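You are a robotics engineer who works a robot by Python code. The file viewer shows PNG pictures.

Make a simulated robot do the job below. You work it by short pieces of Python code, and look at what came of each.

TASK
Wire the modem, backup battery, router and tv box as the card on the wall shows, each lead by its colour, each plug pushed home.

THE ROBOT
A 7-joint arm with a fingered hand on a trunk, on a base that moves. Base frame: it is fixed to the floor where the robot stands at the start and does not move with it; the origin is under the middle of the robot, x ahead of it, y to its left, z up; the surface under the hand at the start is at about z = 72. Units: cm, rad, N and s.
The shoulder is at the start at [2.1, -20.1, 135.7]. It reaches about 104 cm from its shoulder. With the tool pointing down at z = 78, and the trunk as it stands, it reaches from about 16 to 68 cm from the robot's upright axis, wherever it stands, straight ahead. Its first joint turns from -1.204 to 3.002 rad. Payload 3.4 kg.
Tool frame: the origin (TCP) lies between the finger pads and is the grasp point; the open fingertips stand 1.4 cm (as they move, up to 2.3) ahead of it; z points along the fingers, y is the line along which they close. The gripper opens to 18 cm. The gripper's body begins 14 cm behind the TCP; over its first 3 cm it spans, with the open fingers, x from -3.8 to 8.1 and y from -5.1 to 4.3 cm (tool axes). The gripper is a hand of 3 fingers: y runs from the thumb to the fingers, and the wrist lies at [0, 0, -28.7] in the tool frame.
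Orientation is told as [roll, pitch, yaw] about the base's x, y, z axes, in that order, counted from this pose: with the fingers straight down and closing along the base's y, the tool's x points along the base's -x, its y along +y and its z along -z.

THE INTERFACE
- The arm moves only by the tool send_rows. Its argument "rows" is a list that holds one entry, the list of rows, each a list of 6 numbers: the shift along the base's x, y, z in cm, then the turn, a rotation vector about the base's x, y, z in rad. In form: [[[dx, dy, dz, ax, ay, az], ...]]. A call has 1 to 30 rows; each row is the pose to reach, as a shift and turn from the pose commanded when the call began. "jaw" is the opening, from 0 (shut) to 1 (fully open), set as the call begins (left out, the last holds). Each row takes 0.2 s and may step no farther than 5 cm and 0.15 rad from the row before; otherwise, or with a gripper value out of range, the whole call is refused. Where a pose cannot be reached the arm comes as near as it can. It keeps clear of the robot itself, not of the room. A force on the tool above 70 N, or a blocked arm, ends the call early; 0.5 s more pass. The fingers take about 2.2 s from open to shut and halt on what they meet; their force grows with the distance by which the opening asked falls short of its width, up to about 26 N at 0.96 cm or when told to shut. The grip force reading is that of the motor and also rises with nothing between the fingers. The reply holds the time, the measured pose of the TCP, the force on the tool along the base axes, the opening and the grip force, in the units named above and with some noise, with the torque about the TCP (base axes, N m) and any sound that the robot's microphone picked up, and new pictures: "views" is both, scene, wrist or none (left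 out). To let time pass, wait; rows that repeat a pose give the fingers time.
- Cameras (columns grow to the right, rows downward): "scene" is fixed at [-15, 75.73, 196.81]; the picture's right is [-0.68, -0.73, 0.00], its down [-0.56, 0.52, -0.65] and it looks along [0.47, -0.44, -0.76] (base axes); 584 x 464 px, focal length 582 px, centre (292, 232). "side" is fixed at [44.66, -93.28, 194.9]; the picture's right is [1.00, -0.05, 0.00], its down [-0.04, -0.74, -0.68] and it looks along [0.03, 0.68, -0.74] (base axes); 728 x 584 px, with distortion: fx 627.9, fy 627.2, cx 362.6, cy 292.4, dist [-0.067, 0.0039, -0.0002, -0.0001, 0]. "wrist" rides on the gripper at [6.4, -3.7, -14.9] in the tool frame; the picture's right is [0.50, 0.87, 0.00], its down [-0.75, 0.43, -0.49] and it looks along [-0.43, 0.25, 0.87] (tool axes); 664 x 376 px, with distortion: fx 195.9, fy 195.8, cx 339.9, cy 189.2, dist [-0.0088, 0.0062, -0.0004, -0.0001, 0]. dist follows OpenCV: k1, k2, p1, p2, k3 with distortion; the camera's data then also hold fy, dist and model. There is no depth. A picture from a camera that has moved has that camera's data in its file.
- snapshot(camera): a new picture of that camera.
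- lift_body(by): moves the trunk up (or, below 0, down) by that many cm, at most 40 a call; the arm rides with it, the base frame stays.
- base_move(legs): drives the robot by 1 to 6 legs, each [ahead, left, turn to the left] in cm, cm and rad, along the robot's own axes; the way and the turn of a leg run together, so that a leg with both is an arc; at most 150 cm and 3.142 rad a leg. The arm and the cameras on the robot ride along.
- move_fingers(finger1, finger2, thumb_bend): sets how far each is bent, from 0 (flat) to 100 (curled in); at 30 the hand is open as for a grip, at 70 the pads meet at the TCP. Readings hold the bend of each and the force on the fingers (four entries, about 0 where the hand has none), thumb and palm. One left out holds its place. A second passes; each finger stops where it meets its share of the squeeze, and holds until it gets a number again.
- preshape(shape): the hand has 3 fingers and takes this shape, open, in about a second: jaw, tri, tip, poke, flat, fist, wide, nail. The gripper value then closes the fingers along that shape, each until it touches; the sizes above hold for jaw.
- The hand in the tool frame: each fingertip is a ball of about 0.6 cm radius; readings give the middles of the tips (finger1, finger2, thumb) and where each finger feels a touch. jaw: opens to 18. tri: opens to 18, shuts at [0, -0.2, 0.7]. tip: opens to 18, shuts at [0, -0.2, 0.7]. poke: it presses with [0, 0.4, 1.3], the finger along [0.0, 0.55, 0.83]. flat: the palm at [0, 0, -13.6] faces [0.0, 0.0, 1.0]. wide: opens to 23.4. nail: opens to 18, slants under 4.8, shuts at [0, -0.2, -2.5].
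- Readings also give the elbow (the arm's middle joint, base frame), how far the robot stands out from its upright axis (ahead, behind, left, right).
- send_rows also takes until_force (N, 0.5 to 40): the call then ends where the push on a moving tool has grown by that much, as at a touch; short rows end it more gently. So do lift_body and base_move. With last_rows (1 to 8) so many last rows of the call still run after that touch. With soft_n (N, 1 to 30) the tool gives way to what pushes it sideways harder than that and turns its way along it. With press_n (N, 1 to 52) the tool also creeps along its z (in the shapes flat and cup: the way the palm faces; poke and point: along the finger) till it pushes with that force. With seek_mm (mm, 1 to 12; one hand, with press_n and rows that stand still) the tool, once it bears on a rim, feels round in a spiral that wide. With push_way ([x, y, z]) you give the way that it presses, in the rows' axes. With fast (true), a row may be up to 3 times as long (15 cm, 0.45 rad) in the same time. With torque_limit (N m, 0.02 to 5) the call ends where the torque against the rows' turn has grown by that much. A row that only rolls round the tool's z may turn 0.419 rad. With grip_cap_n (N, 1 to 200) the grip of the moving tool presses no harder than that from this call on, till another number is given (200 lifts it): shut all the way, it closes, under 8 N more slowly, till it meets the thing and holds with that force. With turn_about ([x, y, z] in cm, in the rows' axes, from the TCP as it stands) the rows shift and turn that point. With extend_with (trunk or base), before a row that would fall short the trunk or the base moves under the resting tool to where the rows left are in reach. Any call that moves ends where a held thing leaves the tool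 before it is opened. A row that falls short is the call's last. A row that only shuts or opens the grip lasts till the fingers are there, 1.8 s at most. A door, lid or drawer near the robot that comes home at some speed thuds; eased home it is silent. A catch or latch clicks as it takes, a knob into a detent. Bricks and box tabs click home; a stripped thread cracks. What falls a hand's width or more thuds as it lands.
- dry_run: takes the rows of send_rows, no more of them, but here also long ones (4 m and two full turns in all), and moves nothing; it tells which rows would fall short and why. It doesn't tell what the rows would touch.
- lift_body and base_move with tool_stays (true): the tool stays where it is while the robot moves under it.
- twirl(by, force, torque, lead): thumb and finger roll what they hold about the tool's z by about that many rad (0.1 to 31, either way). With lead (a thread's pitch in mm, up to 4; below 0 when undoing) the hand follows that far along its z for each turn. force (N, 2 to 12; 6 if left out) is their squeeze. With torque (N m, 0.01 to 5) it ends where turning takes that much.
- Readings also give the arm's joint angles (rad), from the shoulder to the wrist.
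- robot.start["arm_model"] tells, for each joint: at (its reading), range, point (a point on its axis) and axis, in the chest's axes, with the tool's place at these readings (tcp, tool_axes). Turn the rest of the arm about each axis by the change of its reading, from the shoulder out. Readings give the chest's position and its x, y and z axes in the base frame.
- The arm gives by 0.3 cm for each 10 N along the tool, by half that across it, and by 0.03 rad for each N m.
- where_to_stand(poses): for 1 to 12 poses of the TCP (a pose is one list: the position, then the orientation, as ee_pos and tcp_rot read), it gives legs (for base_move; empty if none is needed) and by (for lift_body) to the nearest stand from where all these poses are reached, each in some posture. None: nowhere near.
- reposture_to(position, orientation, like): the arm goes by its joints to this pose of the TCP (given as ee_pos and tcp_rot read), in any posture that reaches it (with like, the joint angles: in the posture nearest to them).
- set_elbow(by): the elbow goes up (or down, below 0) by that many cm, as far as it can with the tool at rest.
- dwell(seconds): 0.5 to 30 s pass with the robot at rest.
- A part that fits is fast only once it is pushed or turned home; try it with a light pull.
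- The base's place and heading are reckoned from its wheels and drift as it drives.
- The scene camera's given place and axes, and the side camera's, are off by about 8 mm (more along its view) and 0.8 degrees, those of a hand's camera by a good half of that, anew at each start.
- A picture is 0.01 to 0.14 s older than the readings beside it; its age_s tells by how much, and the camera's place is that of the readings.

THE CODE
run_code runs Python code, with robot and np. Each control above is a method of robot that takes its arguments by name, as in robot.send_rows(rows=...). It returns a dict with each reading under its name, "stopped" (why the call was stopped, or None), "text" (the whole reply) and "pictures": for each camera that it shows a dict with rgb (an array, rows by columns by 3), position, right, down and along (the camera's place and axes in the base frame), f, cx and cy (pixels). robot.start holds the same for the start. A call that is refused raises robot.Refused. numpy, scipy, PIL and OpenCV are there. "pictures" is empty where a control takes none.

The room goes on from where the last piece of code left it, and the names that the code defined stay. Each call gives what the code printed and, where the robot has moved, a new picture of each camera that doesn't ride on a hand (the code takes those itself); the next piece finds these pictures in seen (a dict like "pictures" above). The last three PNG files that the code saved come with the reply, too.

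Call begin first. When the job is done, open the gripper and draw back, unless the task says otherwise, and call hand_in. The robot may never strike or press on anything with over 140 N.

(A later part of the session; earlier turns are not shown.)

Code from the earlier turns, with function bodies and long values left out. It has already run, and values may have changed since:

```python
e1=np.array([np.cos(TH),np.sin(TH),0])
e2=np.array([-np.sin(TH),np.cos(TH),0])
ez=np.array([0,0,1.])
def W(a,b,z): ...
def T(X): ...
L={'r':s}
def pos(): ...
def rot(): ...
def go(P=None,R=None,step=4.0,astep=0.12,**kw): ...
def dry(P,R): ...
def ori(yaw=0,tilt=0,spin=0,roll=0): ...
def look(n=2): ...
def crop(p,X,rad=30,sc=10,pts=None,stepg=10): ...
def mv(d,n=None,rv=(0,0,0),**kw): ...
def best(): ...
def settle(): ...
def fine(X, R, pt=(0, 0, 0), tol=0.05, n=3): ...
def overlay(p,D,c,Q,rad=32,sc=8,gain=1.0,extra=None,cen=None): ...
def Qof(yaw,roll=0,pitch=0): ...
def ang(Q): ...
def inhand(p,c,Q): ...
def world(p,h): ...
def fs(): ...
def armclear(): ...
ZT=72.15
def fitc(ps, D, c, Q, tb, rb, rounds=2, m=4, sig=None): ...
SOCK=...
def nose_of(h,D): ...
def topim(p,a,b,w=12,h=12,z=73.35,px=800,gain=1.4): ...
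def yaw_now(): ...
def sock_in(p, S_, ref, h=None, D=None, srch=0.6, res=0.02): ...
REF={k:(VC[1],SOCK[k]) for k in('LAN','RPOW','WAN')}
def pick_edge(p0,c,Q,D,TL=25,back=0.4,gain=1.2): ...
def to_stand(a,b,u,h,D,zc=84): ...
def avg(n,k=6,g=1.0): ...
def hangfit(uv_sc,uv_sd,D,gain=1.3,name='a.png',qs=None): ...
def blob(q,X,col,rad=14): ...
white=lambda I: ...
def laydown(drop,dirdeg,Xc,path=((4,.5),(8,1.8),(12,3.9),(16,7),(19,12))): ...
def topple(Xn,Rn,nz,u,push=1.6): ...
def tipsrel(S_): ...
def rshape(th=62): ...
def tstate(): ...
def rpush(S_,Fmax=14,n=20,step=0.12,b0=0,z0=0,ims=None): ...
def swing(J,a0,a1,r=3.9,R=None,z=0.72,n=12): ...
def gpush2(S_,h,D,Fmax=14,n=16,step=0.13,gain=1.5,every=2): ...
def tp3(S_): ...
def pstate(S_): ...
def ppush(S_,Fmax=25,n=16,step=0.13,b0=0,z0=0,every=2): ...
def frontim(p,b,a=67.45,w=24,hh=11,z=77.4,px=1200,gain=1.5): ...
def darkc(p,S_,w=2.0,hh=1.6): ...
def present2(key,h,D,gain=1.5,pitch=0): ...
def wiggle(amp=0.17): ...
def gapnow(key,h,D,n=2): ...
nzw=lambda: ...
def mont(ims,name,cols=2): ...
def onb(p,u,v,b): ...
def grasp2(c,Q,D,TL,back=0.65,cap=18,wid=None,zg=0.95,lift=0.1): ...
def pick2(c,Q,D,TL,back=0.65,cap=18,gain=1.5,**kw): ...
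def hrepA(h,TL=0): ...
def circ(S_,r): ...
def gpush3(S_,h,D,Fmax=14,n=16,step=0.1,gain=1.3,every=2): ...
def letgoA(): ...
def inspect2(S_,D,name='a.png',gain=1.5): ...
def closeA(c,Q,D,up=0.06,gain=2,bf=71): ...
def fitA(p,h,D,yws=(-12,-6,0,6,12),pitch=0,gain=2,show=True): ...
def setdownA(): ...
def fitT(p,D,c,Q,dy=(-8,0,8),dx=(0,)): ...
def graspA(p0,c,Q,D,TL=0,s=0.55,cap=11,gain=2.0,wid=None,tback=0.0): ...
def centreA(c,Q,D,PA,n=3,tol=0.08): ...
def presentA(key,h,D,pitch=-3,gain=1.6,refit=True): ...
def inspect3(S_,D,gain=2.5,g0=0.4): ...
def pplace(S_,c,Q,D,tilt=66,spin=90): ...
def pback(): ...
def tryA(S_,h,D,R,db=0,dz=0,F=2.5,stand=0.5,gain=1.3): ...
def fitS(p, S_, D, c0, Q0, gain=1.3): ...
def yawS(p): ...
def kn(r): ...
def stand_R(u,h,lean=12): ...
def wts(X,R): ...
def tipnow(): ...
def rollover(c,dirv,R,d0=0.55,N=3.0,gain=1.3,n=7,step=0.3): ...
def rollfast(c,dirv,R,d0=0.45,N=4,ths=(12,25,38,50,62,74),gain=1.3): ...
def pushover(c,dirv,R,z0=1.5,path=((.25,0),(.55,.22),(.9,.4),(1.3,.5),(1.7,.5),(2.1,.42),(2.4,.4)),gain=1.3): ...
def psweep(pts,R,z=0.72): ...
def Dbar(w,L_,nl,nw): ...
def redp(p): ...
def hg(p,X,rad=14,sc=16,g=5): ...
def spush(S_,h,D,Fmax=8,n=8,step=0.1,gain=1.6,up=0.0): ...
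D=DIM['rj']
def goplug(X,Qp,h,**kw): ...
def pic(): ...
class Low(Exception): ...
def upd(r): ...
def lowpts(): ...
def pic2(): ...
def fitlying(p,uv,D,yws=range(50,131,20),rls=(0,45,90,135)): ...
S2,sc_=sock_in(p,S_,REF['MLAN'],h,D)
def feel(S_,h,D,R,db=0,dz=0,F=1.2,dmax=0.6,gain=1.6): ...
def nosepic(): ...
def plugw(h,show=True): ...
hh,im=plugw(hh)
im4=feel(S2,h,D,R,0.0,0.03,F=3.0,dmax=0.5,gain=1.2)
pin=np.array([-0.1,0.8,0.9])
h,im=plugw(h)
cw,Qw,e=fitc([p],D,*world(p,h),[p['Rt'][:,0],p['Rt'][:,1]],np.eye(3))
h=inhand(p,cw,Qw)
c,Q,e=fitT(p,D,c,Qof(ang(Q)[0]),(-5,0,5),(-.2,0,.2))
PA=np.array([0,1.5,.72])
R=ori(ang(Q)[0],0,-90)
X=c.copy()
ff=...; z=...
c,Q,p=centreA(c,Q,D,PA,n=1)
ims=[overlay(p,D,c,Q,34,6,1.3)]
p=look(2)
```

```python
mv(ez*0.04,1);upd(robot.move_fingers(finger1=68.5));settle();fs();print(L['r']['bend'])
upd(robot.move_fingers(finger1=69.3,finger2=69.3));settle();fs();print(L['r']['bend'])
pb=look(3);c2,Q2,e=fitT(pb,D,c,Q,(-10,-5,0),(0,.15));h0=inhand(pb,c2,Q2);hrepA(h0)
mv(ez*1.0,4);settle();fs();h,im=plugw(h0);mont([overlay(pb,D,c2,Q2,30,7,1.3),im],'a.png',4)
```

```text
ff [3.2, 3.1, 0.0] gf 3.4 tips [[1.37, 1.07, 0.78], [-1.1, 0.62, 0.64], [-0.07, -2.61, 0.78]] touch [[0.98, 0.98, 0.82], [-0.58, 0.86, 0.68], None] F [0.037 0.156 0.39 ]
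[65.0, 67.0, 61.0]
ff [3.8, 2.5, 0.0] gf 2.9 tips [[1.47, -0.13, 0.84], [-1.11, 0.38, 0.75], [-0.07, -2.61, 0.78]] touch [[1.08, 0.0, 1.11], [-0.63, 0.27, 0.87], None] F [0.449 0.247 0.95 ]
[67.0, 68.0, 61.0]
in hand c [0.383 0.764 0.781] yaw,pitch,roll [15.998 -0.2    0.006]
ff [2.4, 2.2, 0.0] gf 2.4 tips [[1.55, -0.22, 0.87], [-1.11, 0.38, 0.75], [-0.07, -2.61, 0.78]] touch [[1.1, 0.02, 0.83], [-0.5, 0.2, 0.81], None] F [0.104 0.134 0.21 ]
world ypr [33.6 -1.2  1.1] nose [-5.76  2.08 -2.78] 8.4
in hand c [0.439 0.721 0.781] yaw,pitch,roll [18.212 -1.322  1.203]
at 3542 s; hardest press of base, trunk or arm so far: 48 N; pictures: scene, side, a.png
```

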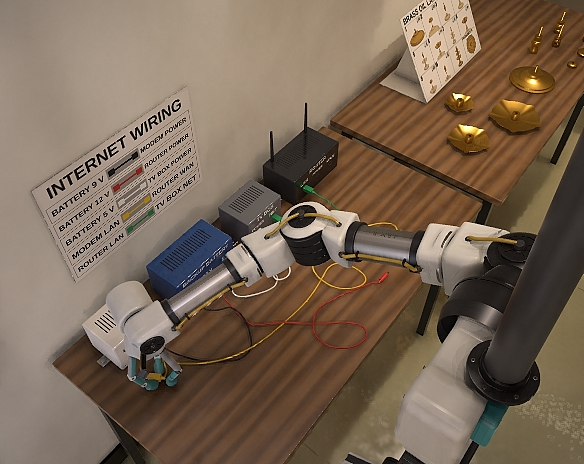

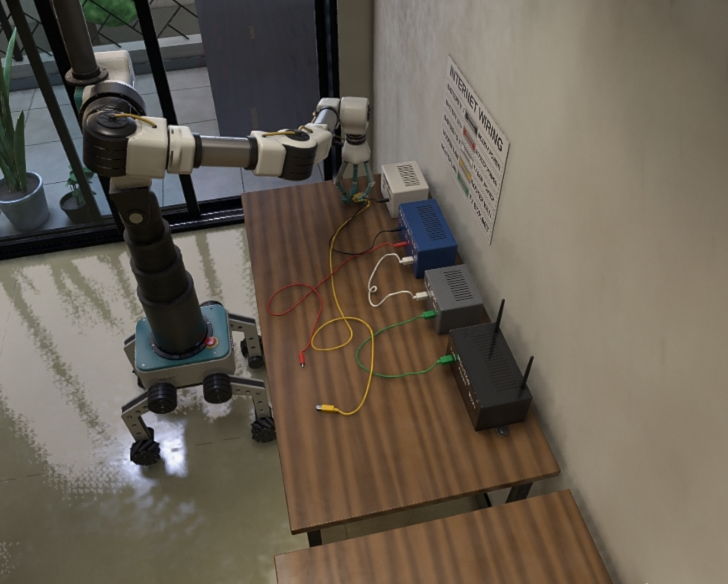

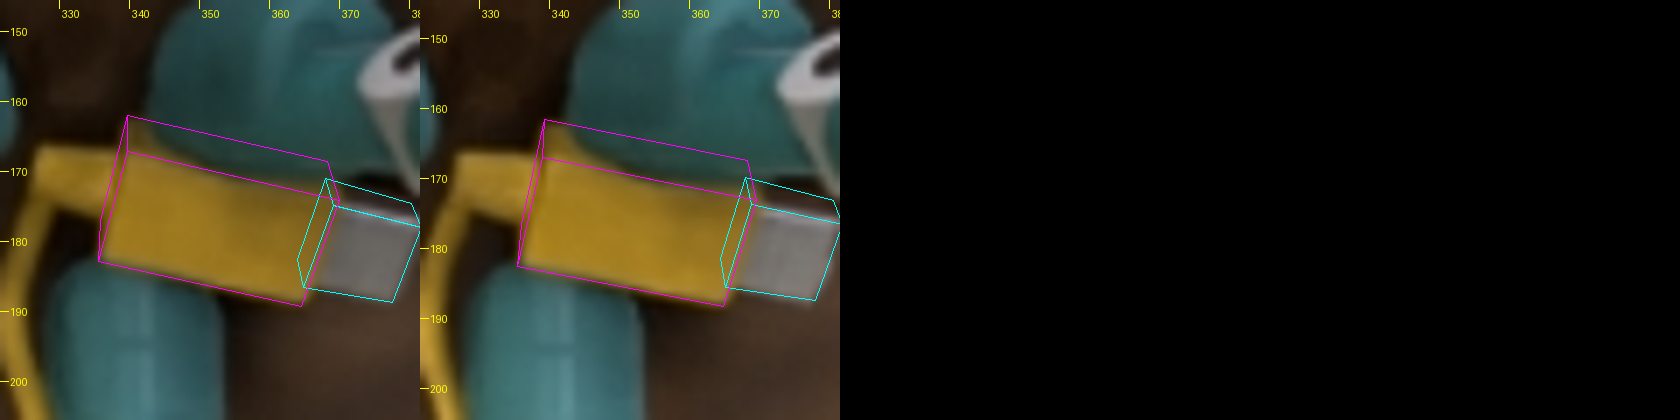

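```python
goplug(W(58,54,ZT+1.5),Qof(22,0,0),h,step=0.8);armclear();r=mv(-ez*1.1,10,until_force=1.5);settle();fs()
upd(robot.move_fingers(finger1=62,finger2=62));settle();fs();mv(ez*3.5,4);upd(robot.preshape(shape='jaw'));upd(robot.move_fingers(finger1=58,finger2=58,thumb_bend=58));settle();fs()
p0=look(3);c,Q,e=fitT(p0,D,W(58,54,ZT+.6),Qof(22),(-10,0,10),(-.3,0,.3));print(T(c),ang(Q),e);armclear()
mont([overlay(p0,D,c,Q,34,8,1.4),topim(p0,57,51,14,14,72.8,544,1.4)],'a.png',2)
```

```text
arm clear: table 26.0 wall 20.2 elbow [ 36.897  25.949 112.294]
ff [3.2, 2.4, 0.0] gf 3.1 tips [[1.55, -0.22, 0.87], [-1.11, 0.38, 0.75], [-0.07, -2.61, 0.78]] touch [[1.07, 0.02, 1.0], [-0.5, 0.18, 0.82], None] F [0.418 0.009 0.78 ]
ff [0.0, 0.0, 0.1] gf 0.0 tips [[2.03, 1.24, 0.7], [-2.15, 1.18, 0.85], [-0.07, -2.61, 0.78]] touch None F [-0.075  0.094  0.4  ]
ff [0.1, 0.1, 0.1] gf 0.1 tips [[3.12, 1.7, 0.7], [-3.12, 1.83, 0.78], [-0.08, -3.59, 0.65]] touch None F [0.204 0.36  0.19 ]
[58.015 53.688 72.75 ] [31.887  0.     0.   ] 7.076348923711178
arm clear: table 28.7 wall 20.1 elbow [ 37.515  25.044 113.382]
at 3554 s; hardest press of base, trunk or arm so far: 48 N; pictures: scene, side, a.png
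```

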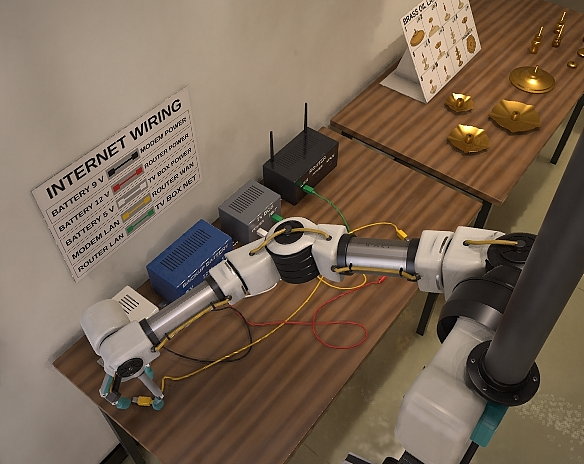

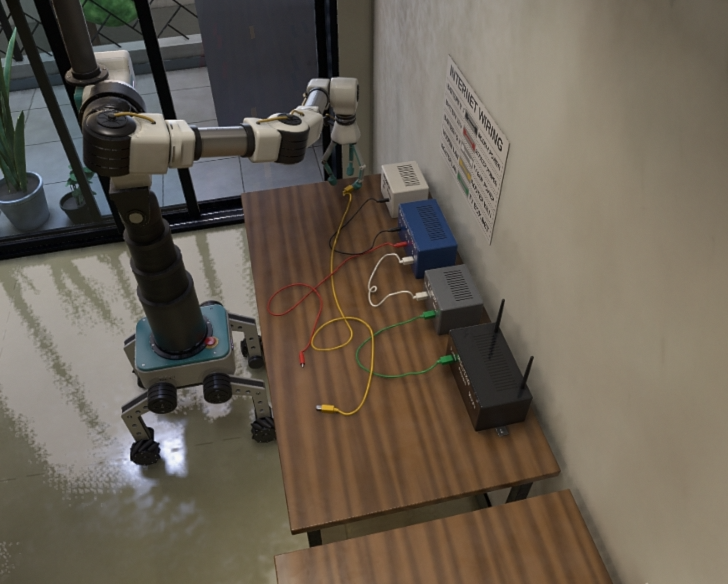

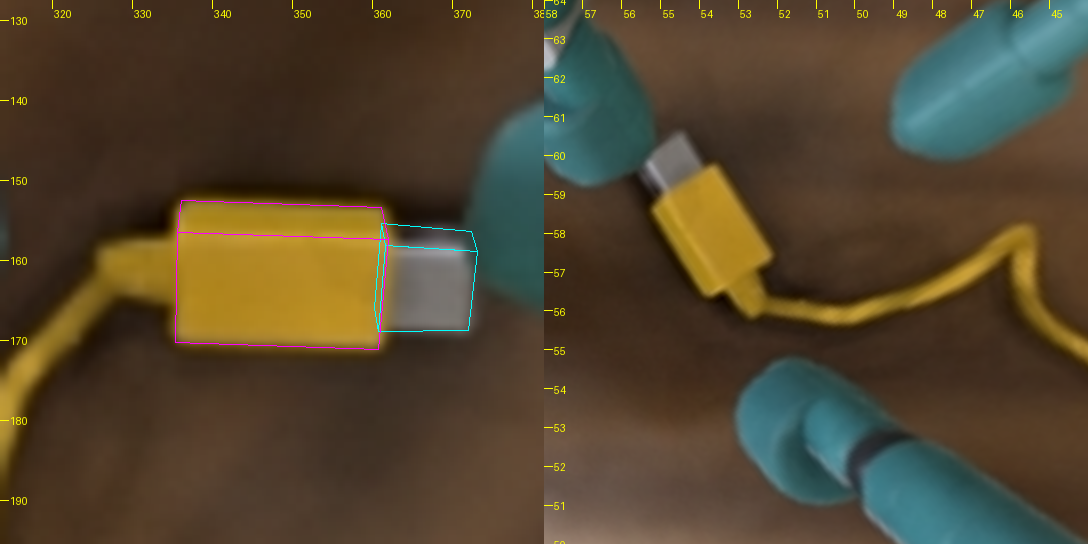

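```python
def lowflat(c,Q,D,PA,zt=0.72):
    P,Rt=best();mv(ez*(zt-(T(P+Rt@PA)[2]-ZT)),1);c,Q,p=centreA(c,Q,D,PA,n=2);fs();print('tip z',T(p['Pt']+p['Rt']@PA)[2]-ZT,ang(Q),yaw_now()+90);ims=[overlay(p,D,c,Q,34,6,1.3)]
    for b_ in (64.8,66.0):
        upd(robot.move_fingers(finger1=b_,finger2=b_));settle();fs();print(L['r']['bend'])
    p=look(2);armclear();return c,Q,ims+[overlay(p,D,c,Q,34,6,1.3)]
c,Q,pa,ims=graspA(p0,c,Q,D,cap=14,s=0.55,tback=0.5,gain=1.3);PA=np.array([0,1.5,.72])
c,Q,im2=lowflat(c,Q,D,PA,0.74);mont(ims[1:]+im2,'a.png',3)
```

```text
turned 29 q7 0.705
ff [0.0, 0.1, 0.0] gf 0.1 tips [[1.9, 1.13, 0.64], [-2.04, 1.11, 0.74], [-0.02, -2.67, 0.67]] touch None F [ 0.436 -0.004 -0.15 ]
in tool [0.08 1.36 1.34] dyaw 0.2 8.1
in tool [0.05 1.47 1.22] dyaw 0.5 6.9
touch at 0.56 [0.4, 0.6, 0.0, 0.0, 0.0, 0.0] [[1.9, 1.13, 0.64], [-1.91, 1.11, 0.7], [-0.02, -2.67, 0.67]]
in tool [-0.02   1.532  0.679] wanted [0.   1.49 0.72] [32.389  0.     0.   ]
in tool [-0.03  1.56  0.92] 7.7 table f 0.0
ff [0.0, 0.0, 0.0] gf 0.0 tips [[1.9, 1.13, 0.64], [-1.91, 1.11, 0.7], [-0.02, -2.67, 0.67]] touch None F [-0.255 -0.068  0.28 ]
tip z 0.7983653987906649 [32.428  0.     0.   ] 32.18596488089901
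ff [0.0, 0.0, 0.1] gf 0.1 tips [[1.72, 0.96, 0.72], [-1.72, 1.08, 0.77], [-0.02, -2.67, 0.67]] touch None F [-0.171  0.009 -0.19 ]
[64.0, 64.0, 61.0]
ff [0.2, 0.3, 0.1] gf 0.6 tips [[1.36, 0.8, 0.7], [-1.45, 0.77, 0.73], [-0.02, -2.67, 0.67]] touch None F [-0.042  0.342  0.17 ]
[66.0, 66.0, 61.0]
arm clear: table 25.2 wall 21.2 elbow [ 37.382  23.581 111.719]
at 3581 s; hardest press of base, trunk or arm so far: 48 N; pictures: scene, side, a.png
```

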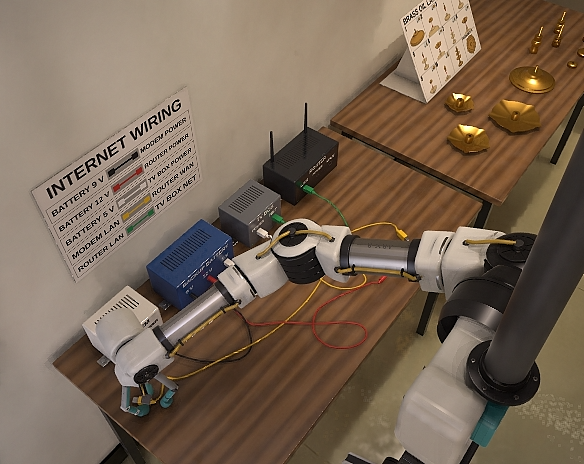

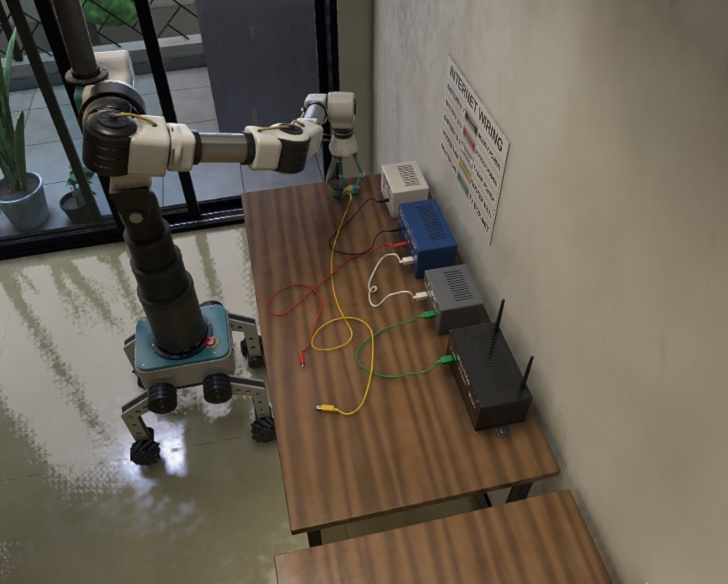

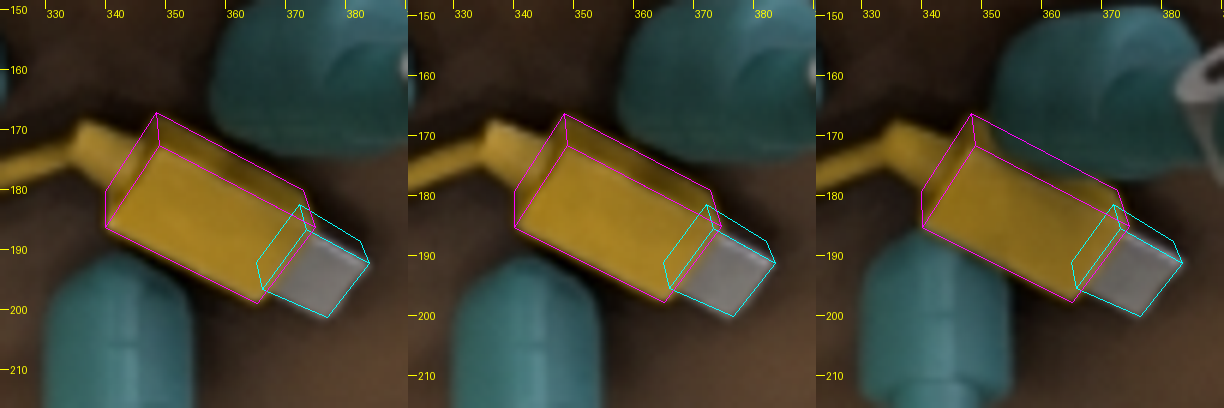

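```python
def tighten(c,Q,D,down=0.08):
    mv(-ez*down,1)
    for b_ in (67.7,69.2):
        upd(robot.move_fingers(finger1=b_,finger2=b_));settle();fs();print(L['r']['bend'])
    pb=look(2);c2,Q2,e=fitc([pb],D,c,Q,[e1,e2],[ez]);h0=inhand(pb,c2,Q2);hrepA(h0)
    mv(ez*1.0,4);settle();fs();h,im=plugw(h0);return h,[overlay(pb,D,c2,Q2,30,7,1.3),im]
h,ims=tighten(c,Q,D,0.09);mont(ims,'a.png',4)
```

```text
ff [5.0, 4.9, 0.0] gf 4.6 tips [[1.15, 0.64, 0.78], [-1.22, 0.66, 0.73], [-0.02, -2.67, 0.67]] touch [[0.75, 0.6, 0.61], [-0.79, 0.59, 0.68], None] F [ 0.253 -0.358 -0.09 ]
[67.0, 67.0, 61.0]
ff [7.5, 7.5, 0.1] gf 8.0 tips [[1.19, 0.54, 0.86], [-1.15, 0.73, 0.86], [-0.02, -2.67, 0.67]] touch [[0.78, 0.56, 0.93], [-0.79, 0.83, 0.95], None] F [-0.607 -0.93   3.14 ]
[67.0, 66.0, 61.0]
in hand c [-0.069  1.322  0.956] yaw,pitch,roll [0.53  0.057 0.081]
ff [7.2, 7.2, 0.0] gf 7.2 tips [[1.19, 0.54, 0.86], [-1.19, 0.84, 0.97], [-0.02, -2.67, 0.67]] touch [[0.75, 0.69, 1.0], [-0.84, 0.9, 1.01], None] F [ 0.097  0.034 -0.39 ]
world ypr [43.8 -4.8  2.1] nose [-8.03  7.65 -2.72] 9.4
in hand c [0.073 1.406 0.956] yaw,pitch,roll [11.525 -4.783  2.149]
at 3588 s; hardest press of base, trunk or arm so far: 48 N; pictures: scene, side, a.png
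```

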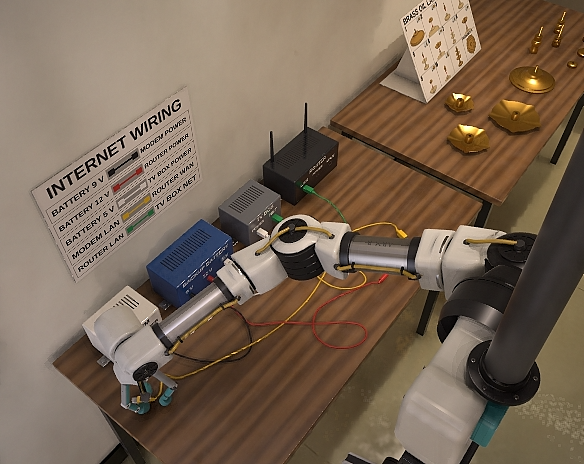

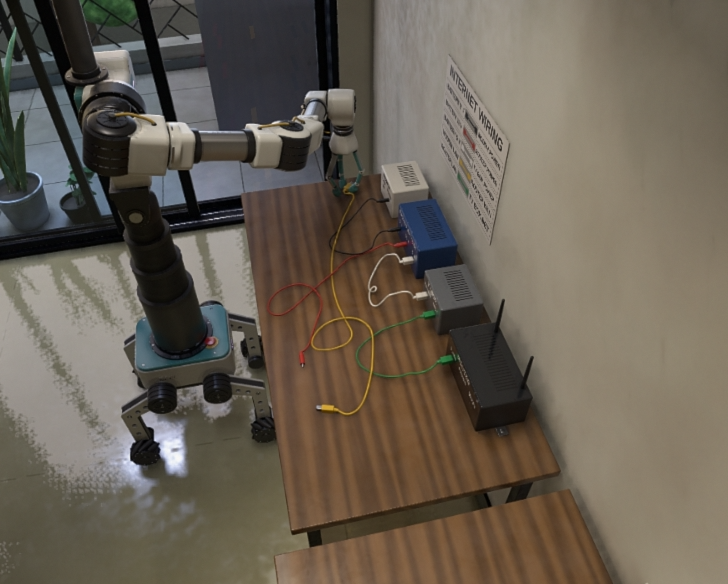

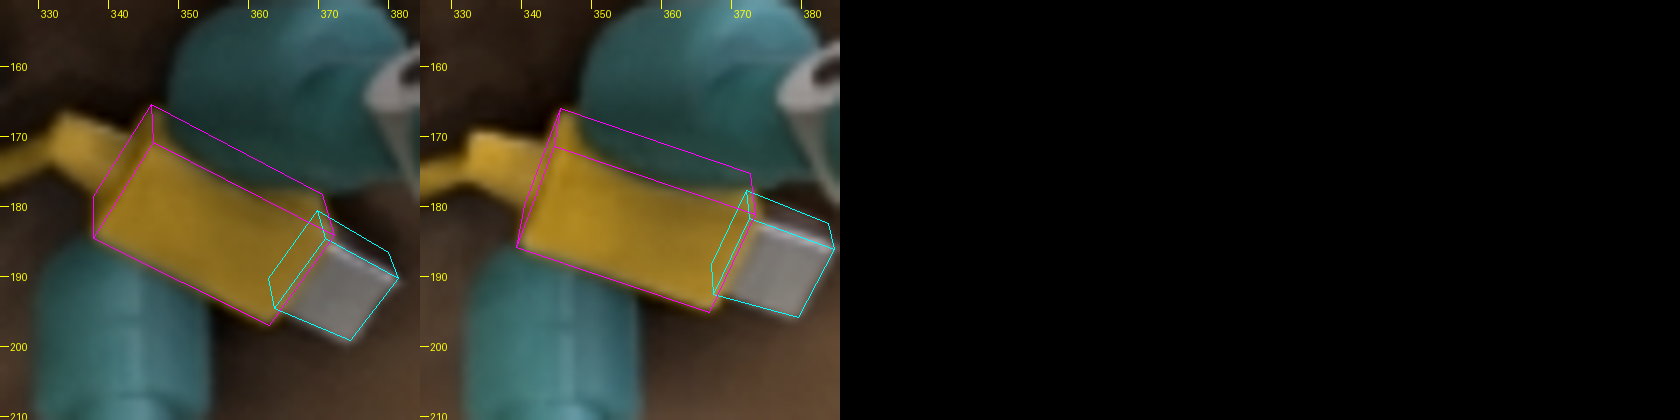

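```python
r=mv(-ez*1.1,8,until_force=1.2);settle();upd(robot.move_fingers(finger1=63,finger2=63));settle();fs()
def resquare(c,Q,D,PA,zt):
    p=look(2);c=c.copy();c[2]=ZT+D['t']/2;c,Q,e=fitT(p,D,c,Qof(ang(Q)[0]),(-5,0,5),(-.2,0,.2));dyw=ang(Q)[0]-(yaw_now()+90);print('dyaw',dyw,e)
    P,Rt=best();mv(ez*(zt-(T(P+Rt@PA)[2]-ZT)),2,rv=ez*np.radians(dyw),turn_about=list(map(float,Rt@PA)));settle();return c,Q
c,Q=resquare(*world(look(1),h),D,PA,0.75);c,Q,im2=lowflat(c,Q,D,PA,0.70)
upd(robot.move_fingers(finger1=67.7,finger2=67.7));settle();fs();print(L['r']['bend'])
pb=look(2);c2,Q2,e=fitc([pb],D,c,Q,[e1,e2],[ez]);h0=inhand(pb,c2,Q2);hrepA(h0)
mv(ez*1.0,4);settle();fs();h,im=plugw(h0);mont(im2+[overlay(pb,D,c2,Q2,30,7,1.3),im],'a.png',4)
```

```text
ff [0.1, 0.0, 0.0] gf 0.0 tips [[1.99, 1.13, 0.68], [-1.9, 1.02, 0.8], [-0.02, -2.67, 0.67]] touch None F [ 0.103 -0.17   0.05 ]
dyaw 9.637810051042244 7.383014230000051
in tool [0.   1.62 0.88] 7.9 table f 0.0
ff [0.0, 0.0, 0.0] gf 0.0 tips [[1.99, 1.13, 0.68], [-1.9, 1.02, 0.8], [-0.02, -2.67, 0.67]] touch None F [ 0.186 -0.448 -0.05 ]
tip z 0.7639056698882314 [42.383  0.     0.   ] 42.098306623800255
ff [0.1, 0.1, 0.0] gf 0.0 tips [[1.73, 1.01, 0.7], [-1.7, 0.98, 0.8], [-0.02, -2.67, 0.67]] touch None F [-0.017 -0.038 -0.15 ]
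[64.0, 64.0, 61.0]
ff [0.4, 0.2, 0.0] gf 0.1 tips [[1.35, 0.79, 0.69], [-1.39, 0.81, 0.74], [-0.02, -2.67, 0.67]] touch None F [ 0.179 -0.021 -0.03 ]
[66.0, 66.0, 61.0]
arm clear: table 25.1 wall 21.1 elbow [ 37.317  23.457 112.068]
ff [4.5, 4.5, 0.0] gf 4.0 tips [[1.43, 0.93, 0.69], [-1.04, 0.62, 0.73], [-0.02, -2.67, 0.67]] touch [[0.91, 0.75, 0.68], [-0.62, 0.7, 0.65], None] F [ 0.073 -0.104  0.06 ]
[65.0, 68.0, 61.0]
in hand c [0.049 1.573 0.878] yaw,pitch,roll [-6.337  0.004 -0.035]
ff [4.4, 4.5, 0.1] gf 4.2 tips [[1.43, 0.93, 0.69], [-1.04, 0.62, 0.73], [-0.02, -2.67, 0.67]] touch [[1.03, 0.73, 0.69], [-0.62, 0.69, 0.69], None] F [ 0.146  0.198 -0.32 ]
world ypr [36.6 -3.3 -3. ] nose [-7.68  7.62 -2.67] 9.9
in hand c [0.049 1.562 0.878] yaw,pitch,roll [-5.502 -3.282 -3.082]
at 3606 s; hardest press of base, trunk or arm so far: 48 N; pictures: scene, side, a.png
```

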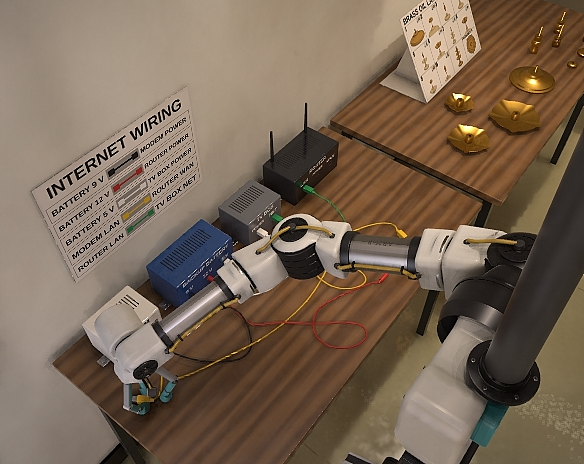

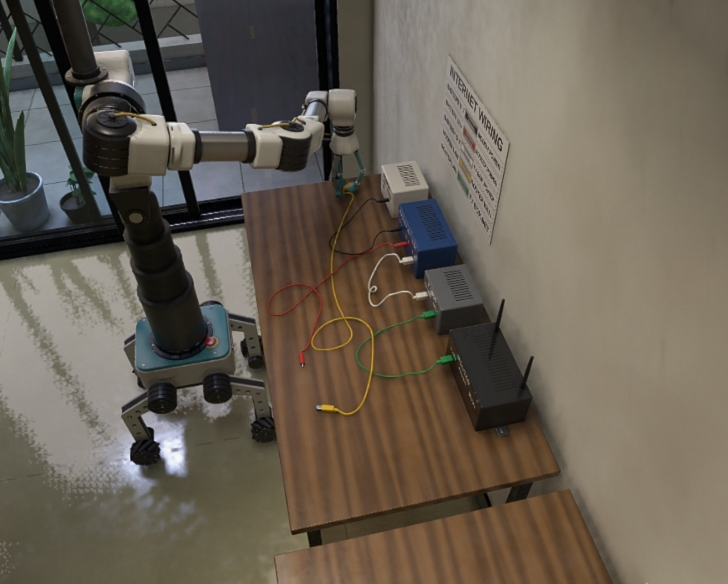

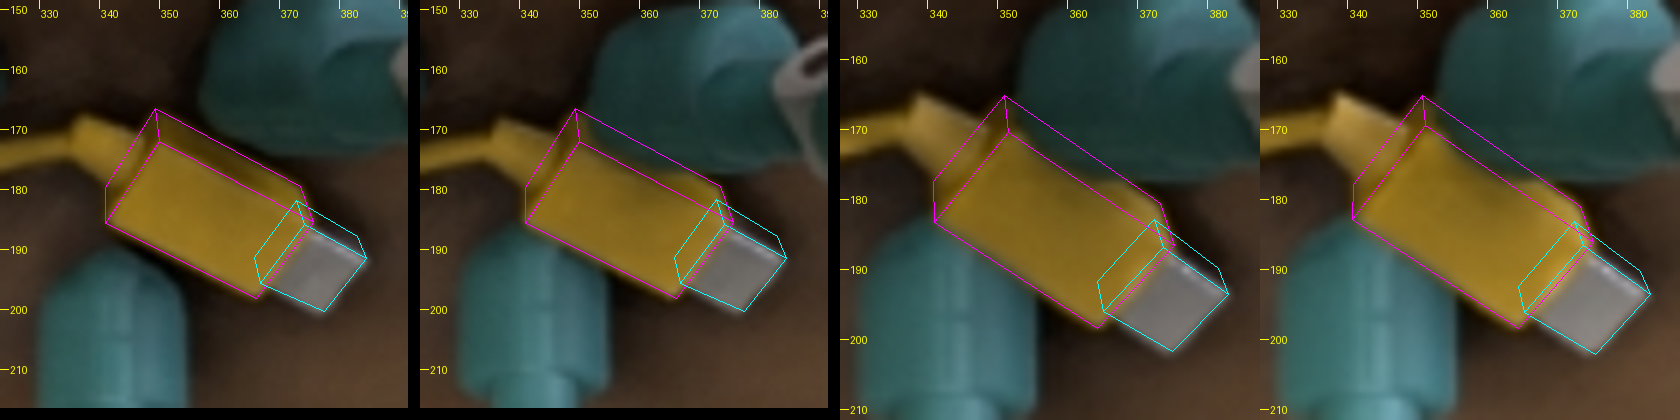

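```python
go(W(56,53,79),ori(35,0,-90),step=1.2,astep=.08);go(W(54,48,80),ori(15,0,-90),step=1.2,astep=.08);armclear();go(W(60,47.8,77.6),ori(5,0,-90),step=1.0,astep=.08);settle();fs();armclear()
h,im=plugw(h);upd(robot.move_fingers(thumb_bend=65.5));upd(robot.move_fingers(thumb_bend=67.0));settle();fs();h,im2=plugw(h);p=look(1)
mont([im,im2,crop(dict(p,rgb=p['rgb']*1.3),world(p,h)[0],70,3)],'a.png',3)
```

```text
arm clear: table 31.7 wall 23.9 elbow [ 39.195  15.215 114.399]
ff [4.4, 4.5, 0.0] gf 4.9 tips [[1.43, 0.93, 0.69], [-1.04, 0.62, 0.73], [-0.02, -2.67, 0.67]] touch [[1.08, 0.76, 0.68], [-0.64, 0.71, 0.69], None] F [ 0.198 -0.085 -0.2  ]
arm clear: table 29.1 wall 17.9 elbow [ 38.54   19.673 113.528]
world ypr [-1.4 -2.9  0.7] nose [-3.53  0.2   0.41] 7.0
in hand c [0.047 1.545 0.878] yaw,pitch,roll [-6.252 -2.951  1.13 ]
ff [3.6, 3.6, 0.0] gf 4.2 tips [[1.4, 0.8, 0.89], [-1.11, 0.54, 0.71], [0.06, -1.43, 0.74]] touch [[0.91, 0.68, 0.61], [-0.71, 0.64, 0.68], [0.03, -0.97, 0.79]] F [-0.004  0.214 -0.06 ]
world ypr [2.9 4.4 2.1] nose [-3.61  0.4   0.08] 5.7
in hand c [0.055 1.479 0.878] yaw,pitch,roll [-1.927  4.353  2.477]
at 3617 s; hardest press of base, trunk or arm so far: 48 N; pictures: scene, side, a.png
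```

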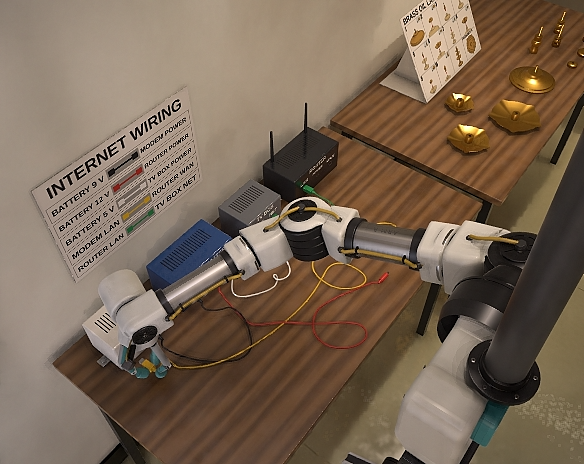

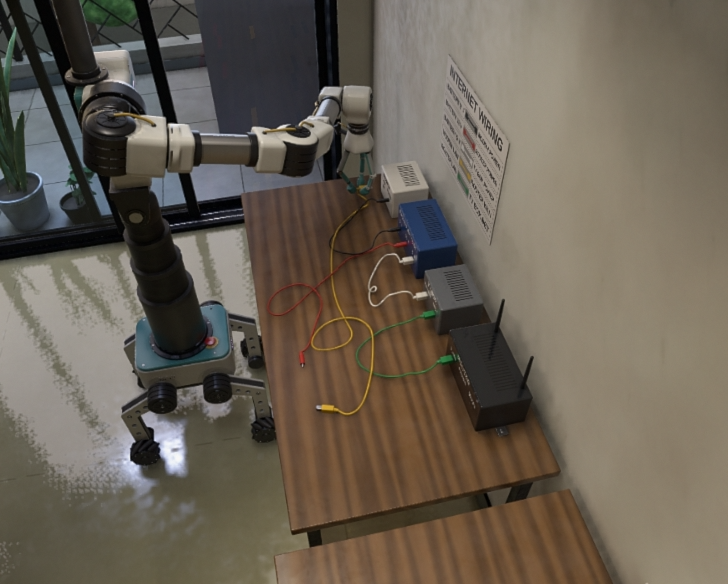

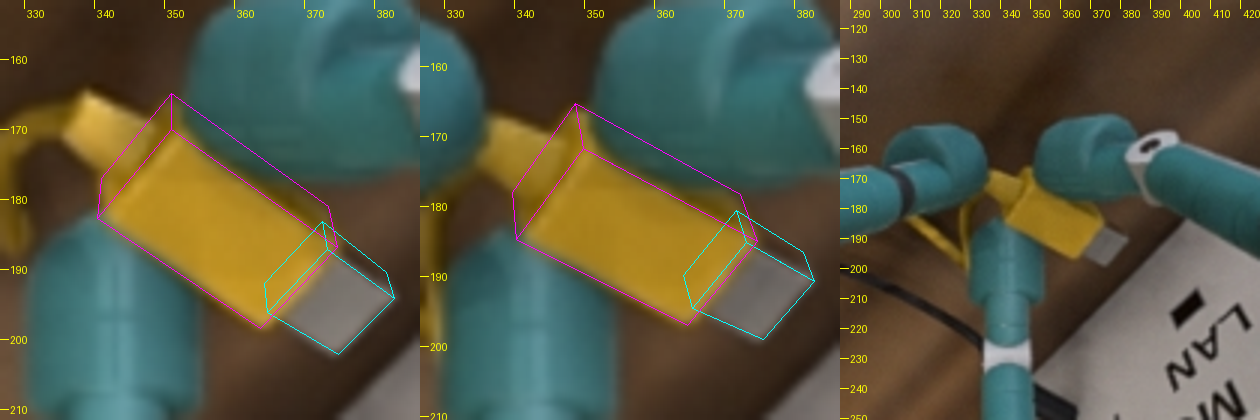

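```python
print(T(pos()),h,S2,D)
```

```text
[60.057 47.826 77.62 ] (array([0.055, 1.479, 0.878]), array([[-0.034,  0.998, -0.046],
       [ 0.997,  0.037,  0.074],
       [ 0.076, -0.043, -0.996]])) [58.55  58.601 76.49 ] {'L': 2.7, 'w': 1.55, 't': 1.2, 'nl': 1.2, 'nw': 1.22, 'nt': 0.8, 'rl': 0.9, 'r0': 0.42, 'r1': 0.28, 'round': False}
at 3617 s; hardest press of base, trunk or arm so far: 48 N; pictures: none, as the robot has not moved
```

```python
print(L['r'].keys()); fs()
h,im=plugw(h)
mont([im,nosepic()],'a.png',2)
print(T(S2),T(SOCK['MLAN']))
```

```text
dict_keys(['stopped', 'text', 'time_s', 'ee_pos', 'tcp_rot', 'force', 'mean force', 'wrist_torque', 'gripper_width', 'gripper_force', 'shape', 'bend', 'finger forces', 'fingertips', 'touch', 'joint angles', 'elbow', 'trunk travel left (down, up)', 'robot x, y, heading', 'stands out', 'chest position', 'chest axes', 'hardest press of base, trunk or arm so far', 'pictures'])
ff [3.5, 3.6, 0.1] gf 4.0 tips [[1.4, 0.8, 0.89], [-1.11, 0.54, 0.71], [0.06, -1.43, 0.74]] touch [[0.83, 0.67, 0.67], [-0.72, 0.58, 0.73], [0.01, -0.91, 0.92]] F [-0.368  0.277 -0.17 ]
world ypr [2.9 4.4 2.1] nose [-3.61  0.4   0.08] 6.0
in hand c [0.055 1.479 0.878] yaw,pitch,roll [-1.927  4.353  2.477]
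[67.67 47.78 76.49] [67.67 47.68 76.55]
at 3619 s; hardest press of base, trunk or arm so far: 48 N; pictures: scene, side, a.png
```

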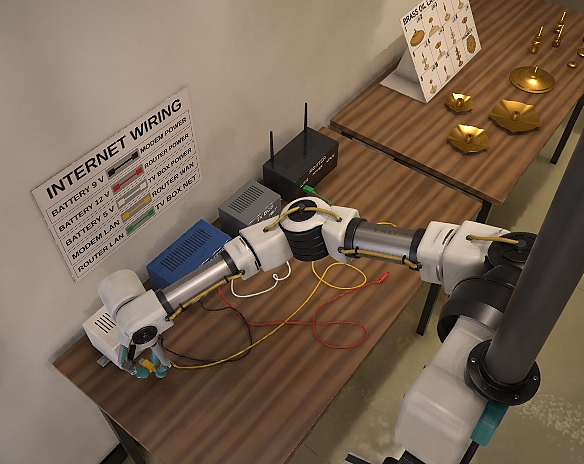

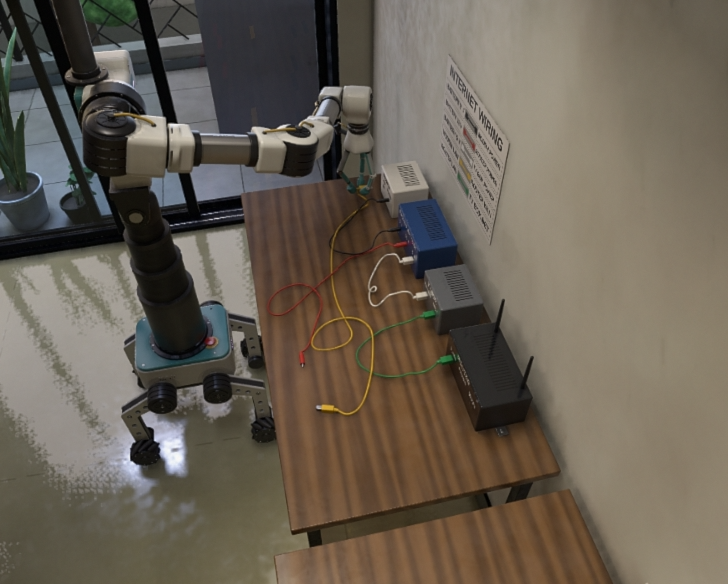

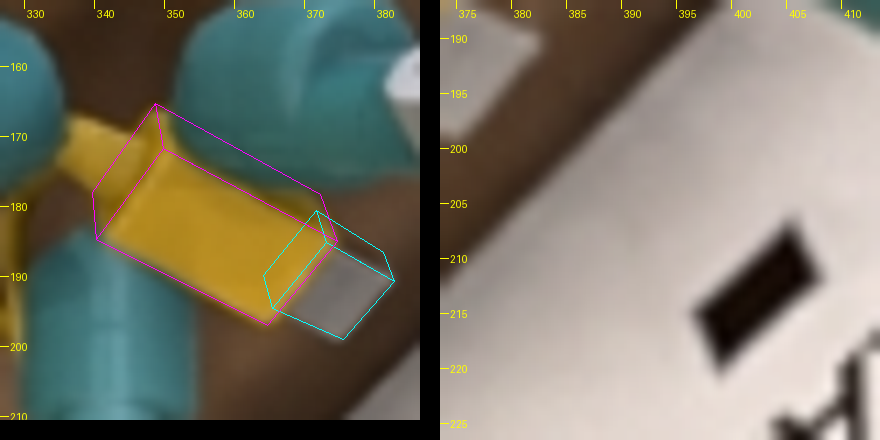

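```python
R=Qof(0,0,-0.5)@h[1].T
nz=nose_of(h,D)
print(dry(S2-e1*1-R@nz,R) if 0 else '')
go(S2-e1*1.6-R@nz,R,step=0.7)
print(fine(S2-e1*1.0,R,nz)); armclear()
p=look(4); Sn,sc=sock_in(p,S2,REF['MLAN'],h,D);print(T(Sn-S2),sc)
hh,im=plugw(h);fs()
mont([im,nosepic()],'a.png',2)
```

```text
[ 0.218 -0.019  0.035]
arm clear: table 28.0 wall 17.6 elbow [ 38.347  21.021 113.455]
[ 0.   -0.04  0.12] 0.95344126
world ypr [ 0.6 -1.6  2.1] nose [-1.09  0.06  0.12] 8.2
in hand c [0.078 1.501 0.878] yaw,pitch,roll [-1.299  2.798  4.675]
ff [3.5, 3.6, 0.0] gf 3.7 tips [[1.4, 0.8, 0.89], [-1.11, 0.54, 0.71], [0.06, -1.43, 0.74]] touch [[0.8, 0.73, 0.71], [-0.7, 0.65, 0.73], [0.02, -0.92, 0.78]] F [-0.058 -0.041 -0.04 ]
at 3627 s; hardest press of base, trunk or arm so far: 48 N; pictures: scene, side, a.png
```

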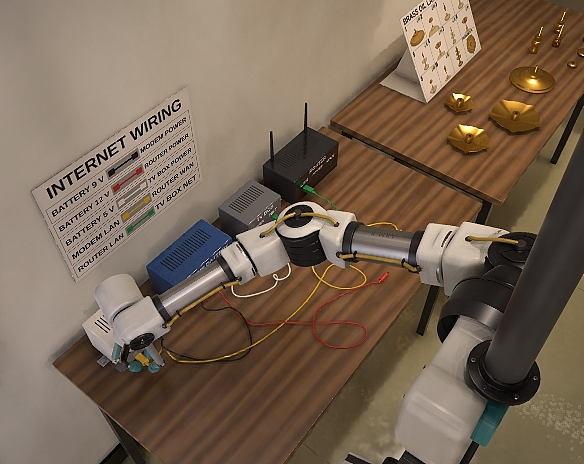

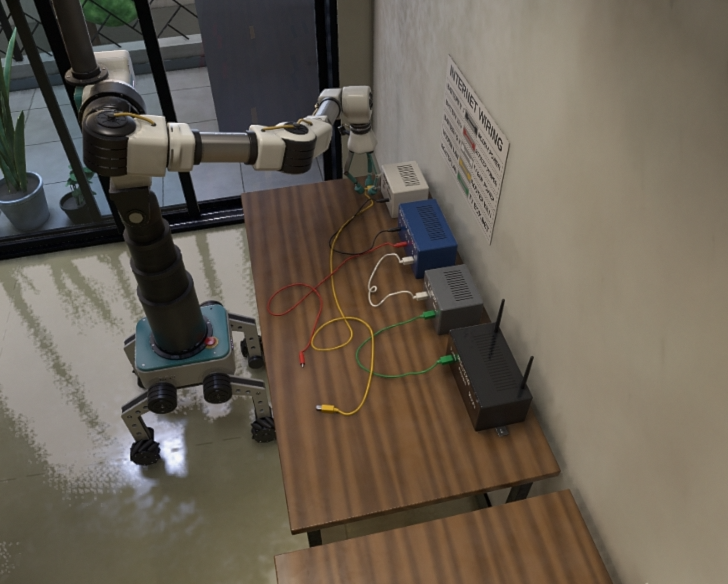

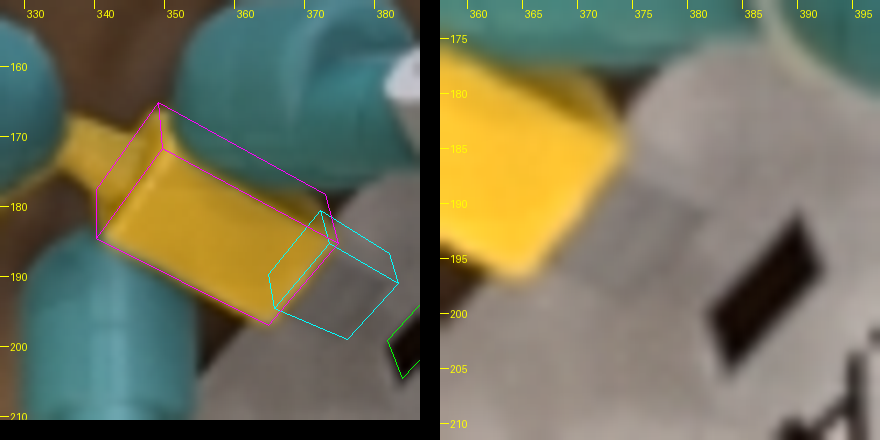

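```python
S2=Sn
ims=feel(S2,h,D,R,0,0.0,F=2.5,dmax=0.5)
mont(ims,'a.png',2)
```

```text
[-0.29  0.02 -0.06] [-0.   0.2 -0. ] [3.5, 3.6] 1.1 
[-0.17 -0.01  0.06] [-0.2 -0.1 -0. ] [3.5, 3.5] 0.8 
[-0.17 -0.09  0.05] [ 0.  -0.4 -0.2] [3.5, 3.6] 1.0 
[-0.05 -0.02  0.07] [-1.2  0.4 -0.1] [3.5, 3.7] 1.4 
[-0.04 -0.02  0.08] [-1.6 -0.1 -0.1] [3.5, 3.6] 1.4 
[-0.13  0.13  0.06] [-5.4  0.6  0.6] [5.1, 2.7] 4.3 
ff [5.0, 2.8, 0.0] gf 6.4 tips [[1.14, 0.83, 0.8], [-1.29, 0.87, 0.79], [0.02, -1.35, 0.82]] touch [[0.8, 0.77, 0.75], [-0.79, 1.03, 0.79], [-0.03, -0.91, 0.74]] F [-6.571  1.379  0.14 ]
at 3639 s; hardest press of base, trunk or arm so far: 48 N; pictures: scene, side, a.png
```

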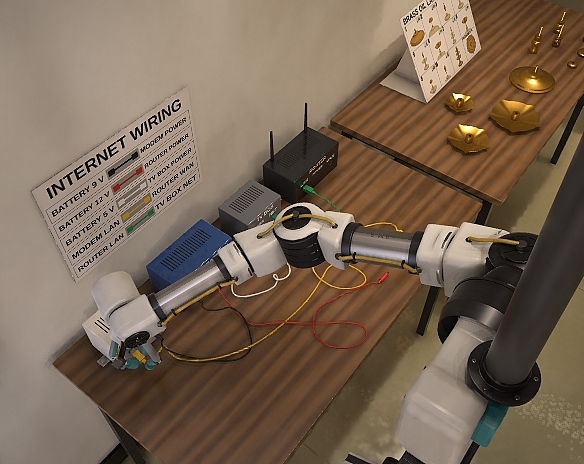

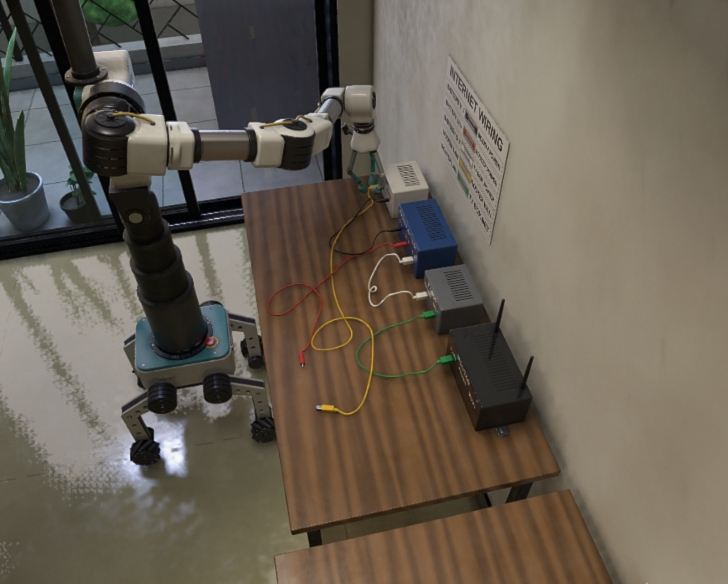

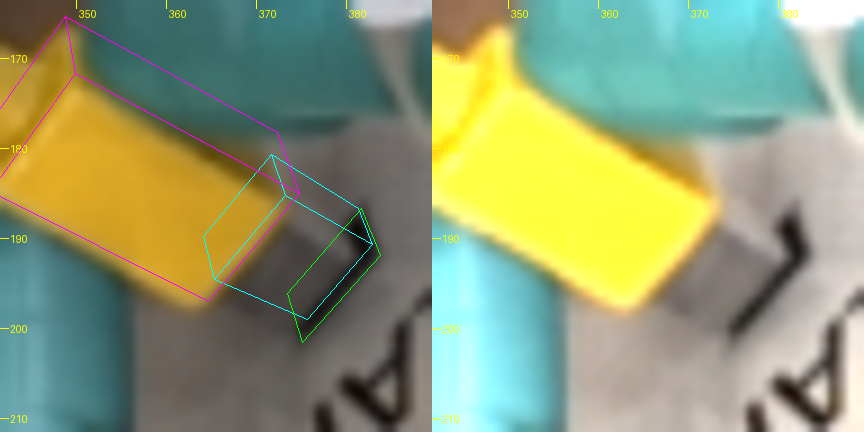

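```python
hh,im=plugw(h)
mv(-e1*0.5,3);settle();fs()
p=look(4); Sn,sc=sock_in(p,S2,REF['MLAN'],hh,D);print(T(Sn-S2),sc)
h2,im2=plugw(hh)
mont([im,im2,nosepic()],'a.png',3)
```

```text
world ypr [-1.4 -2.6  4.1] nose [-0.13 -0.03  0.15] 7.8
in hand c [-0.039  1.465  0.878] yaw,pitch,roll [-3.741  2.092  6.354]
ff [5.2, 2.9, 0.0] gf 5.7 tips [[1.17, 0.98, 0.81], [-1.31, 1.13, 0.87], [0.01, -1.1, 0.69]] touch [[0.72, 1.02, 0.78], [-0.97, 1.18, 0.94], [0.0, -0.58, 0.82]] F [-1.42   0.418  0.01 ]
[ 0.   -0.02 -0.04] 0.9013004
world ypr [-4.1  4.8  5.2] nose [-0.25 -0.21 -0.16] 8.2
in hand c [-0.084  1.675  0.878] yaw,pitch,roll [-6.289  9.774  7.284]
at 3645 s; hardest press of base, trunk or arm so far: 48 N; pictures: scene, side, a.png
```

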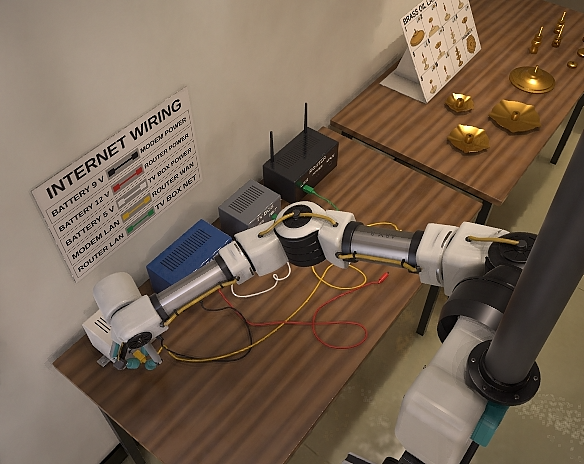

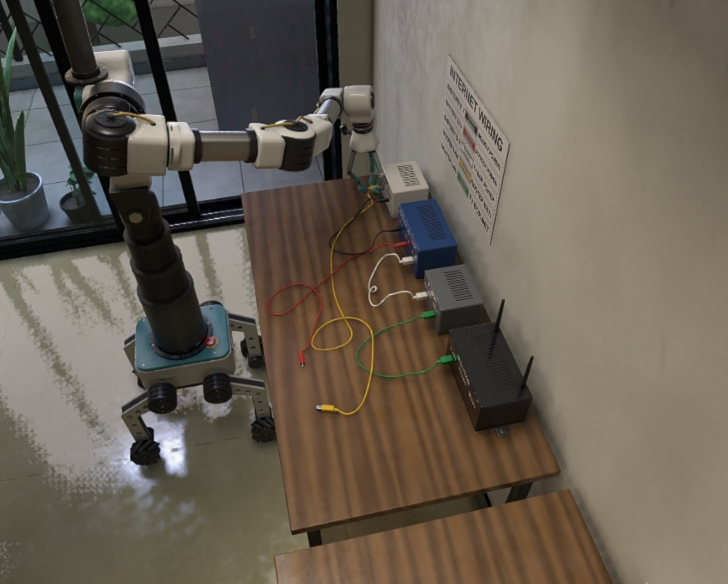

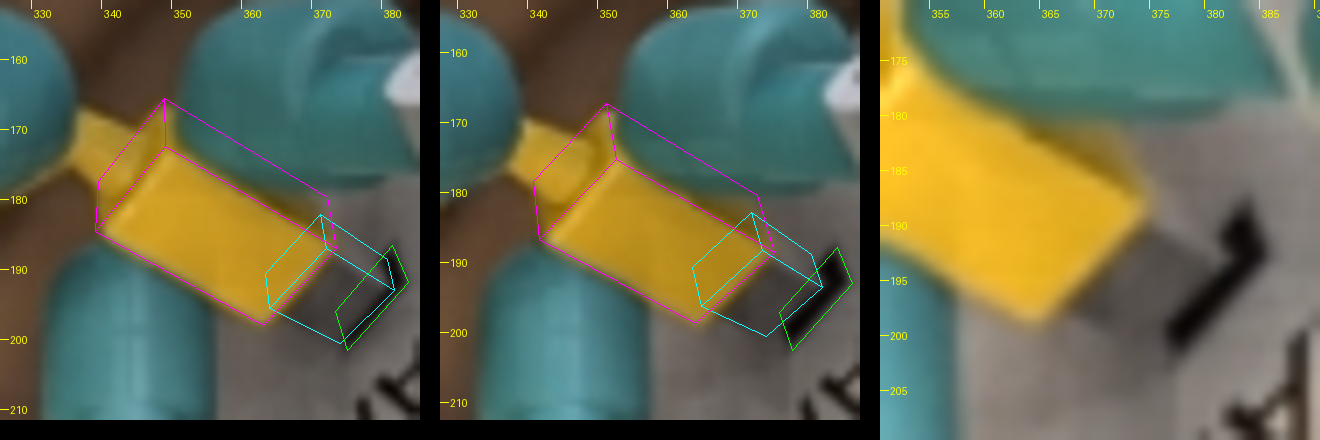

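```python
mv(-e1*2.0,4);settle();fs();print(L['r']['bend'])
h2,im=plugw(h2);h2,im2=plugw(h2)
mont([im,im2,nosepic()],'a.png',3)
```

```text
ff [5.0, 3.2, 0.0] gf 4.6 tips [[1.13, 1.15, 0.86], [-1.45, 1.14, 0.86], [0.0, -0.98, 0.72]] touch [[0.69, 1.09, 0.82], [-0.92, 1.22, 0.88], [-0.06, -0.45, 0.81]] F [ 0.372 -0.257 -0.35 ]
[66.0, 65.0, 68.0]
world ypr [-4.2  4.6  4.3] nose [-2.12 -0.24 -0.2 ] 7.8
in hand c [-0.135  1.751  0.878] yaw,pitch,roll [-6.428  9.634  6.297]
world ypr [-4.2  4.6  4.3] nose [-2.11 -0.25 -0.2 ] 7.6
in hand c [-0.135  1.751  0.878] yaw,pitch,roll [-6.429  9.627  6.301]
at 3649 s; hardest press of base, trunk or arm so far: 48 N; pictures: scene, side, a.png
```

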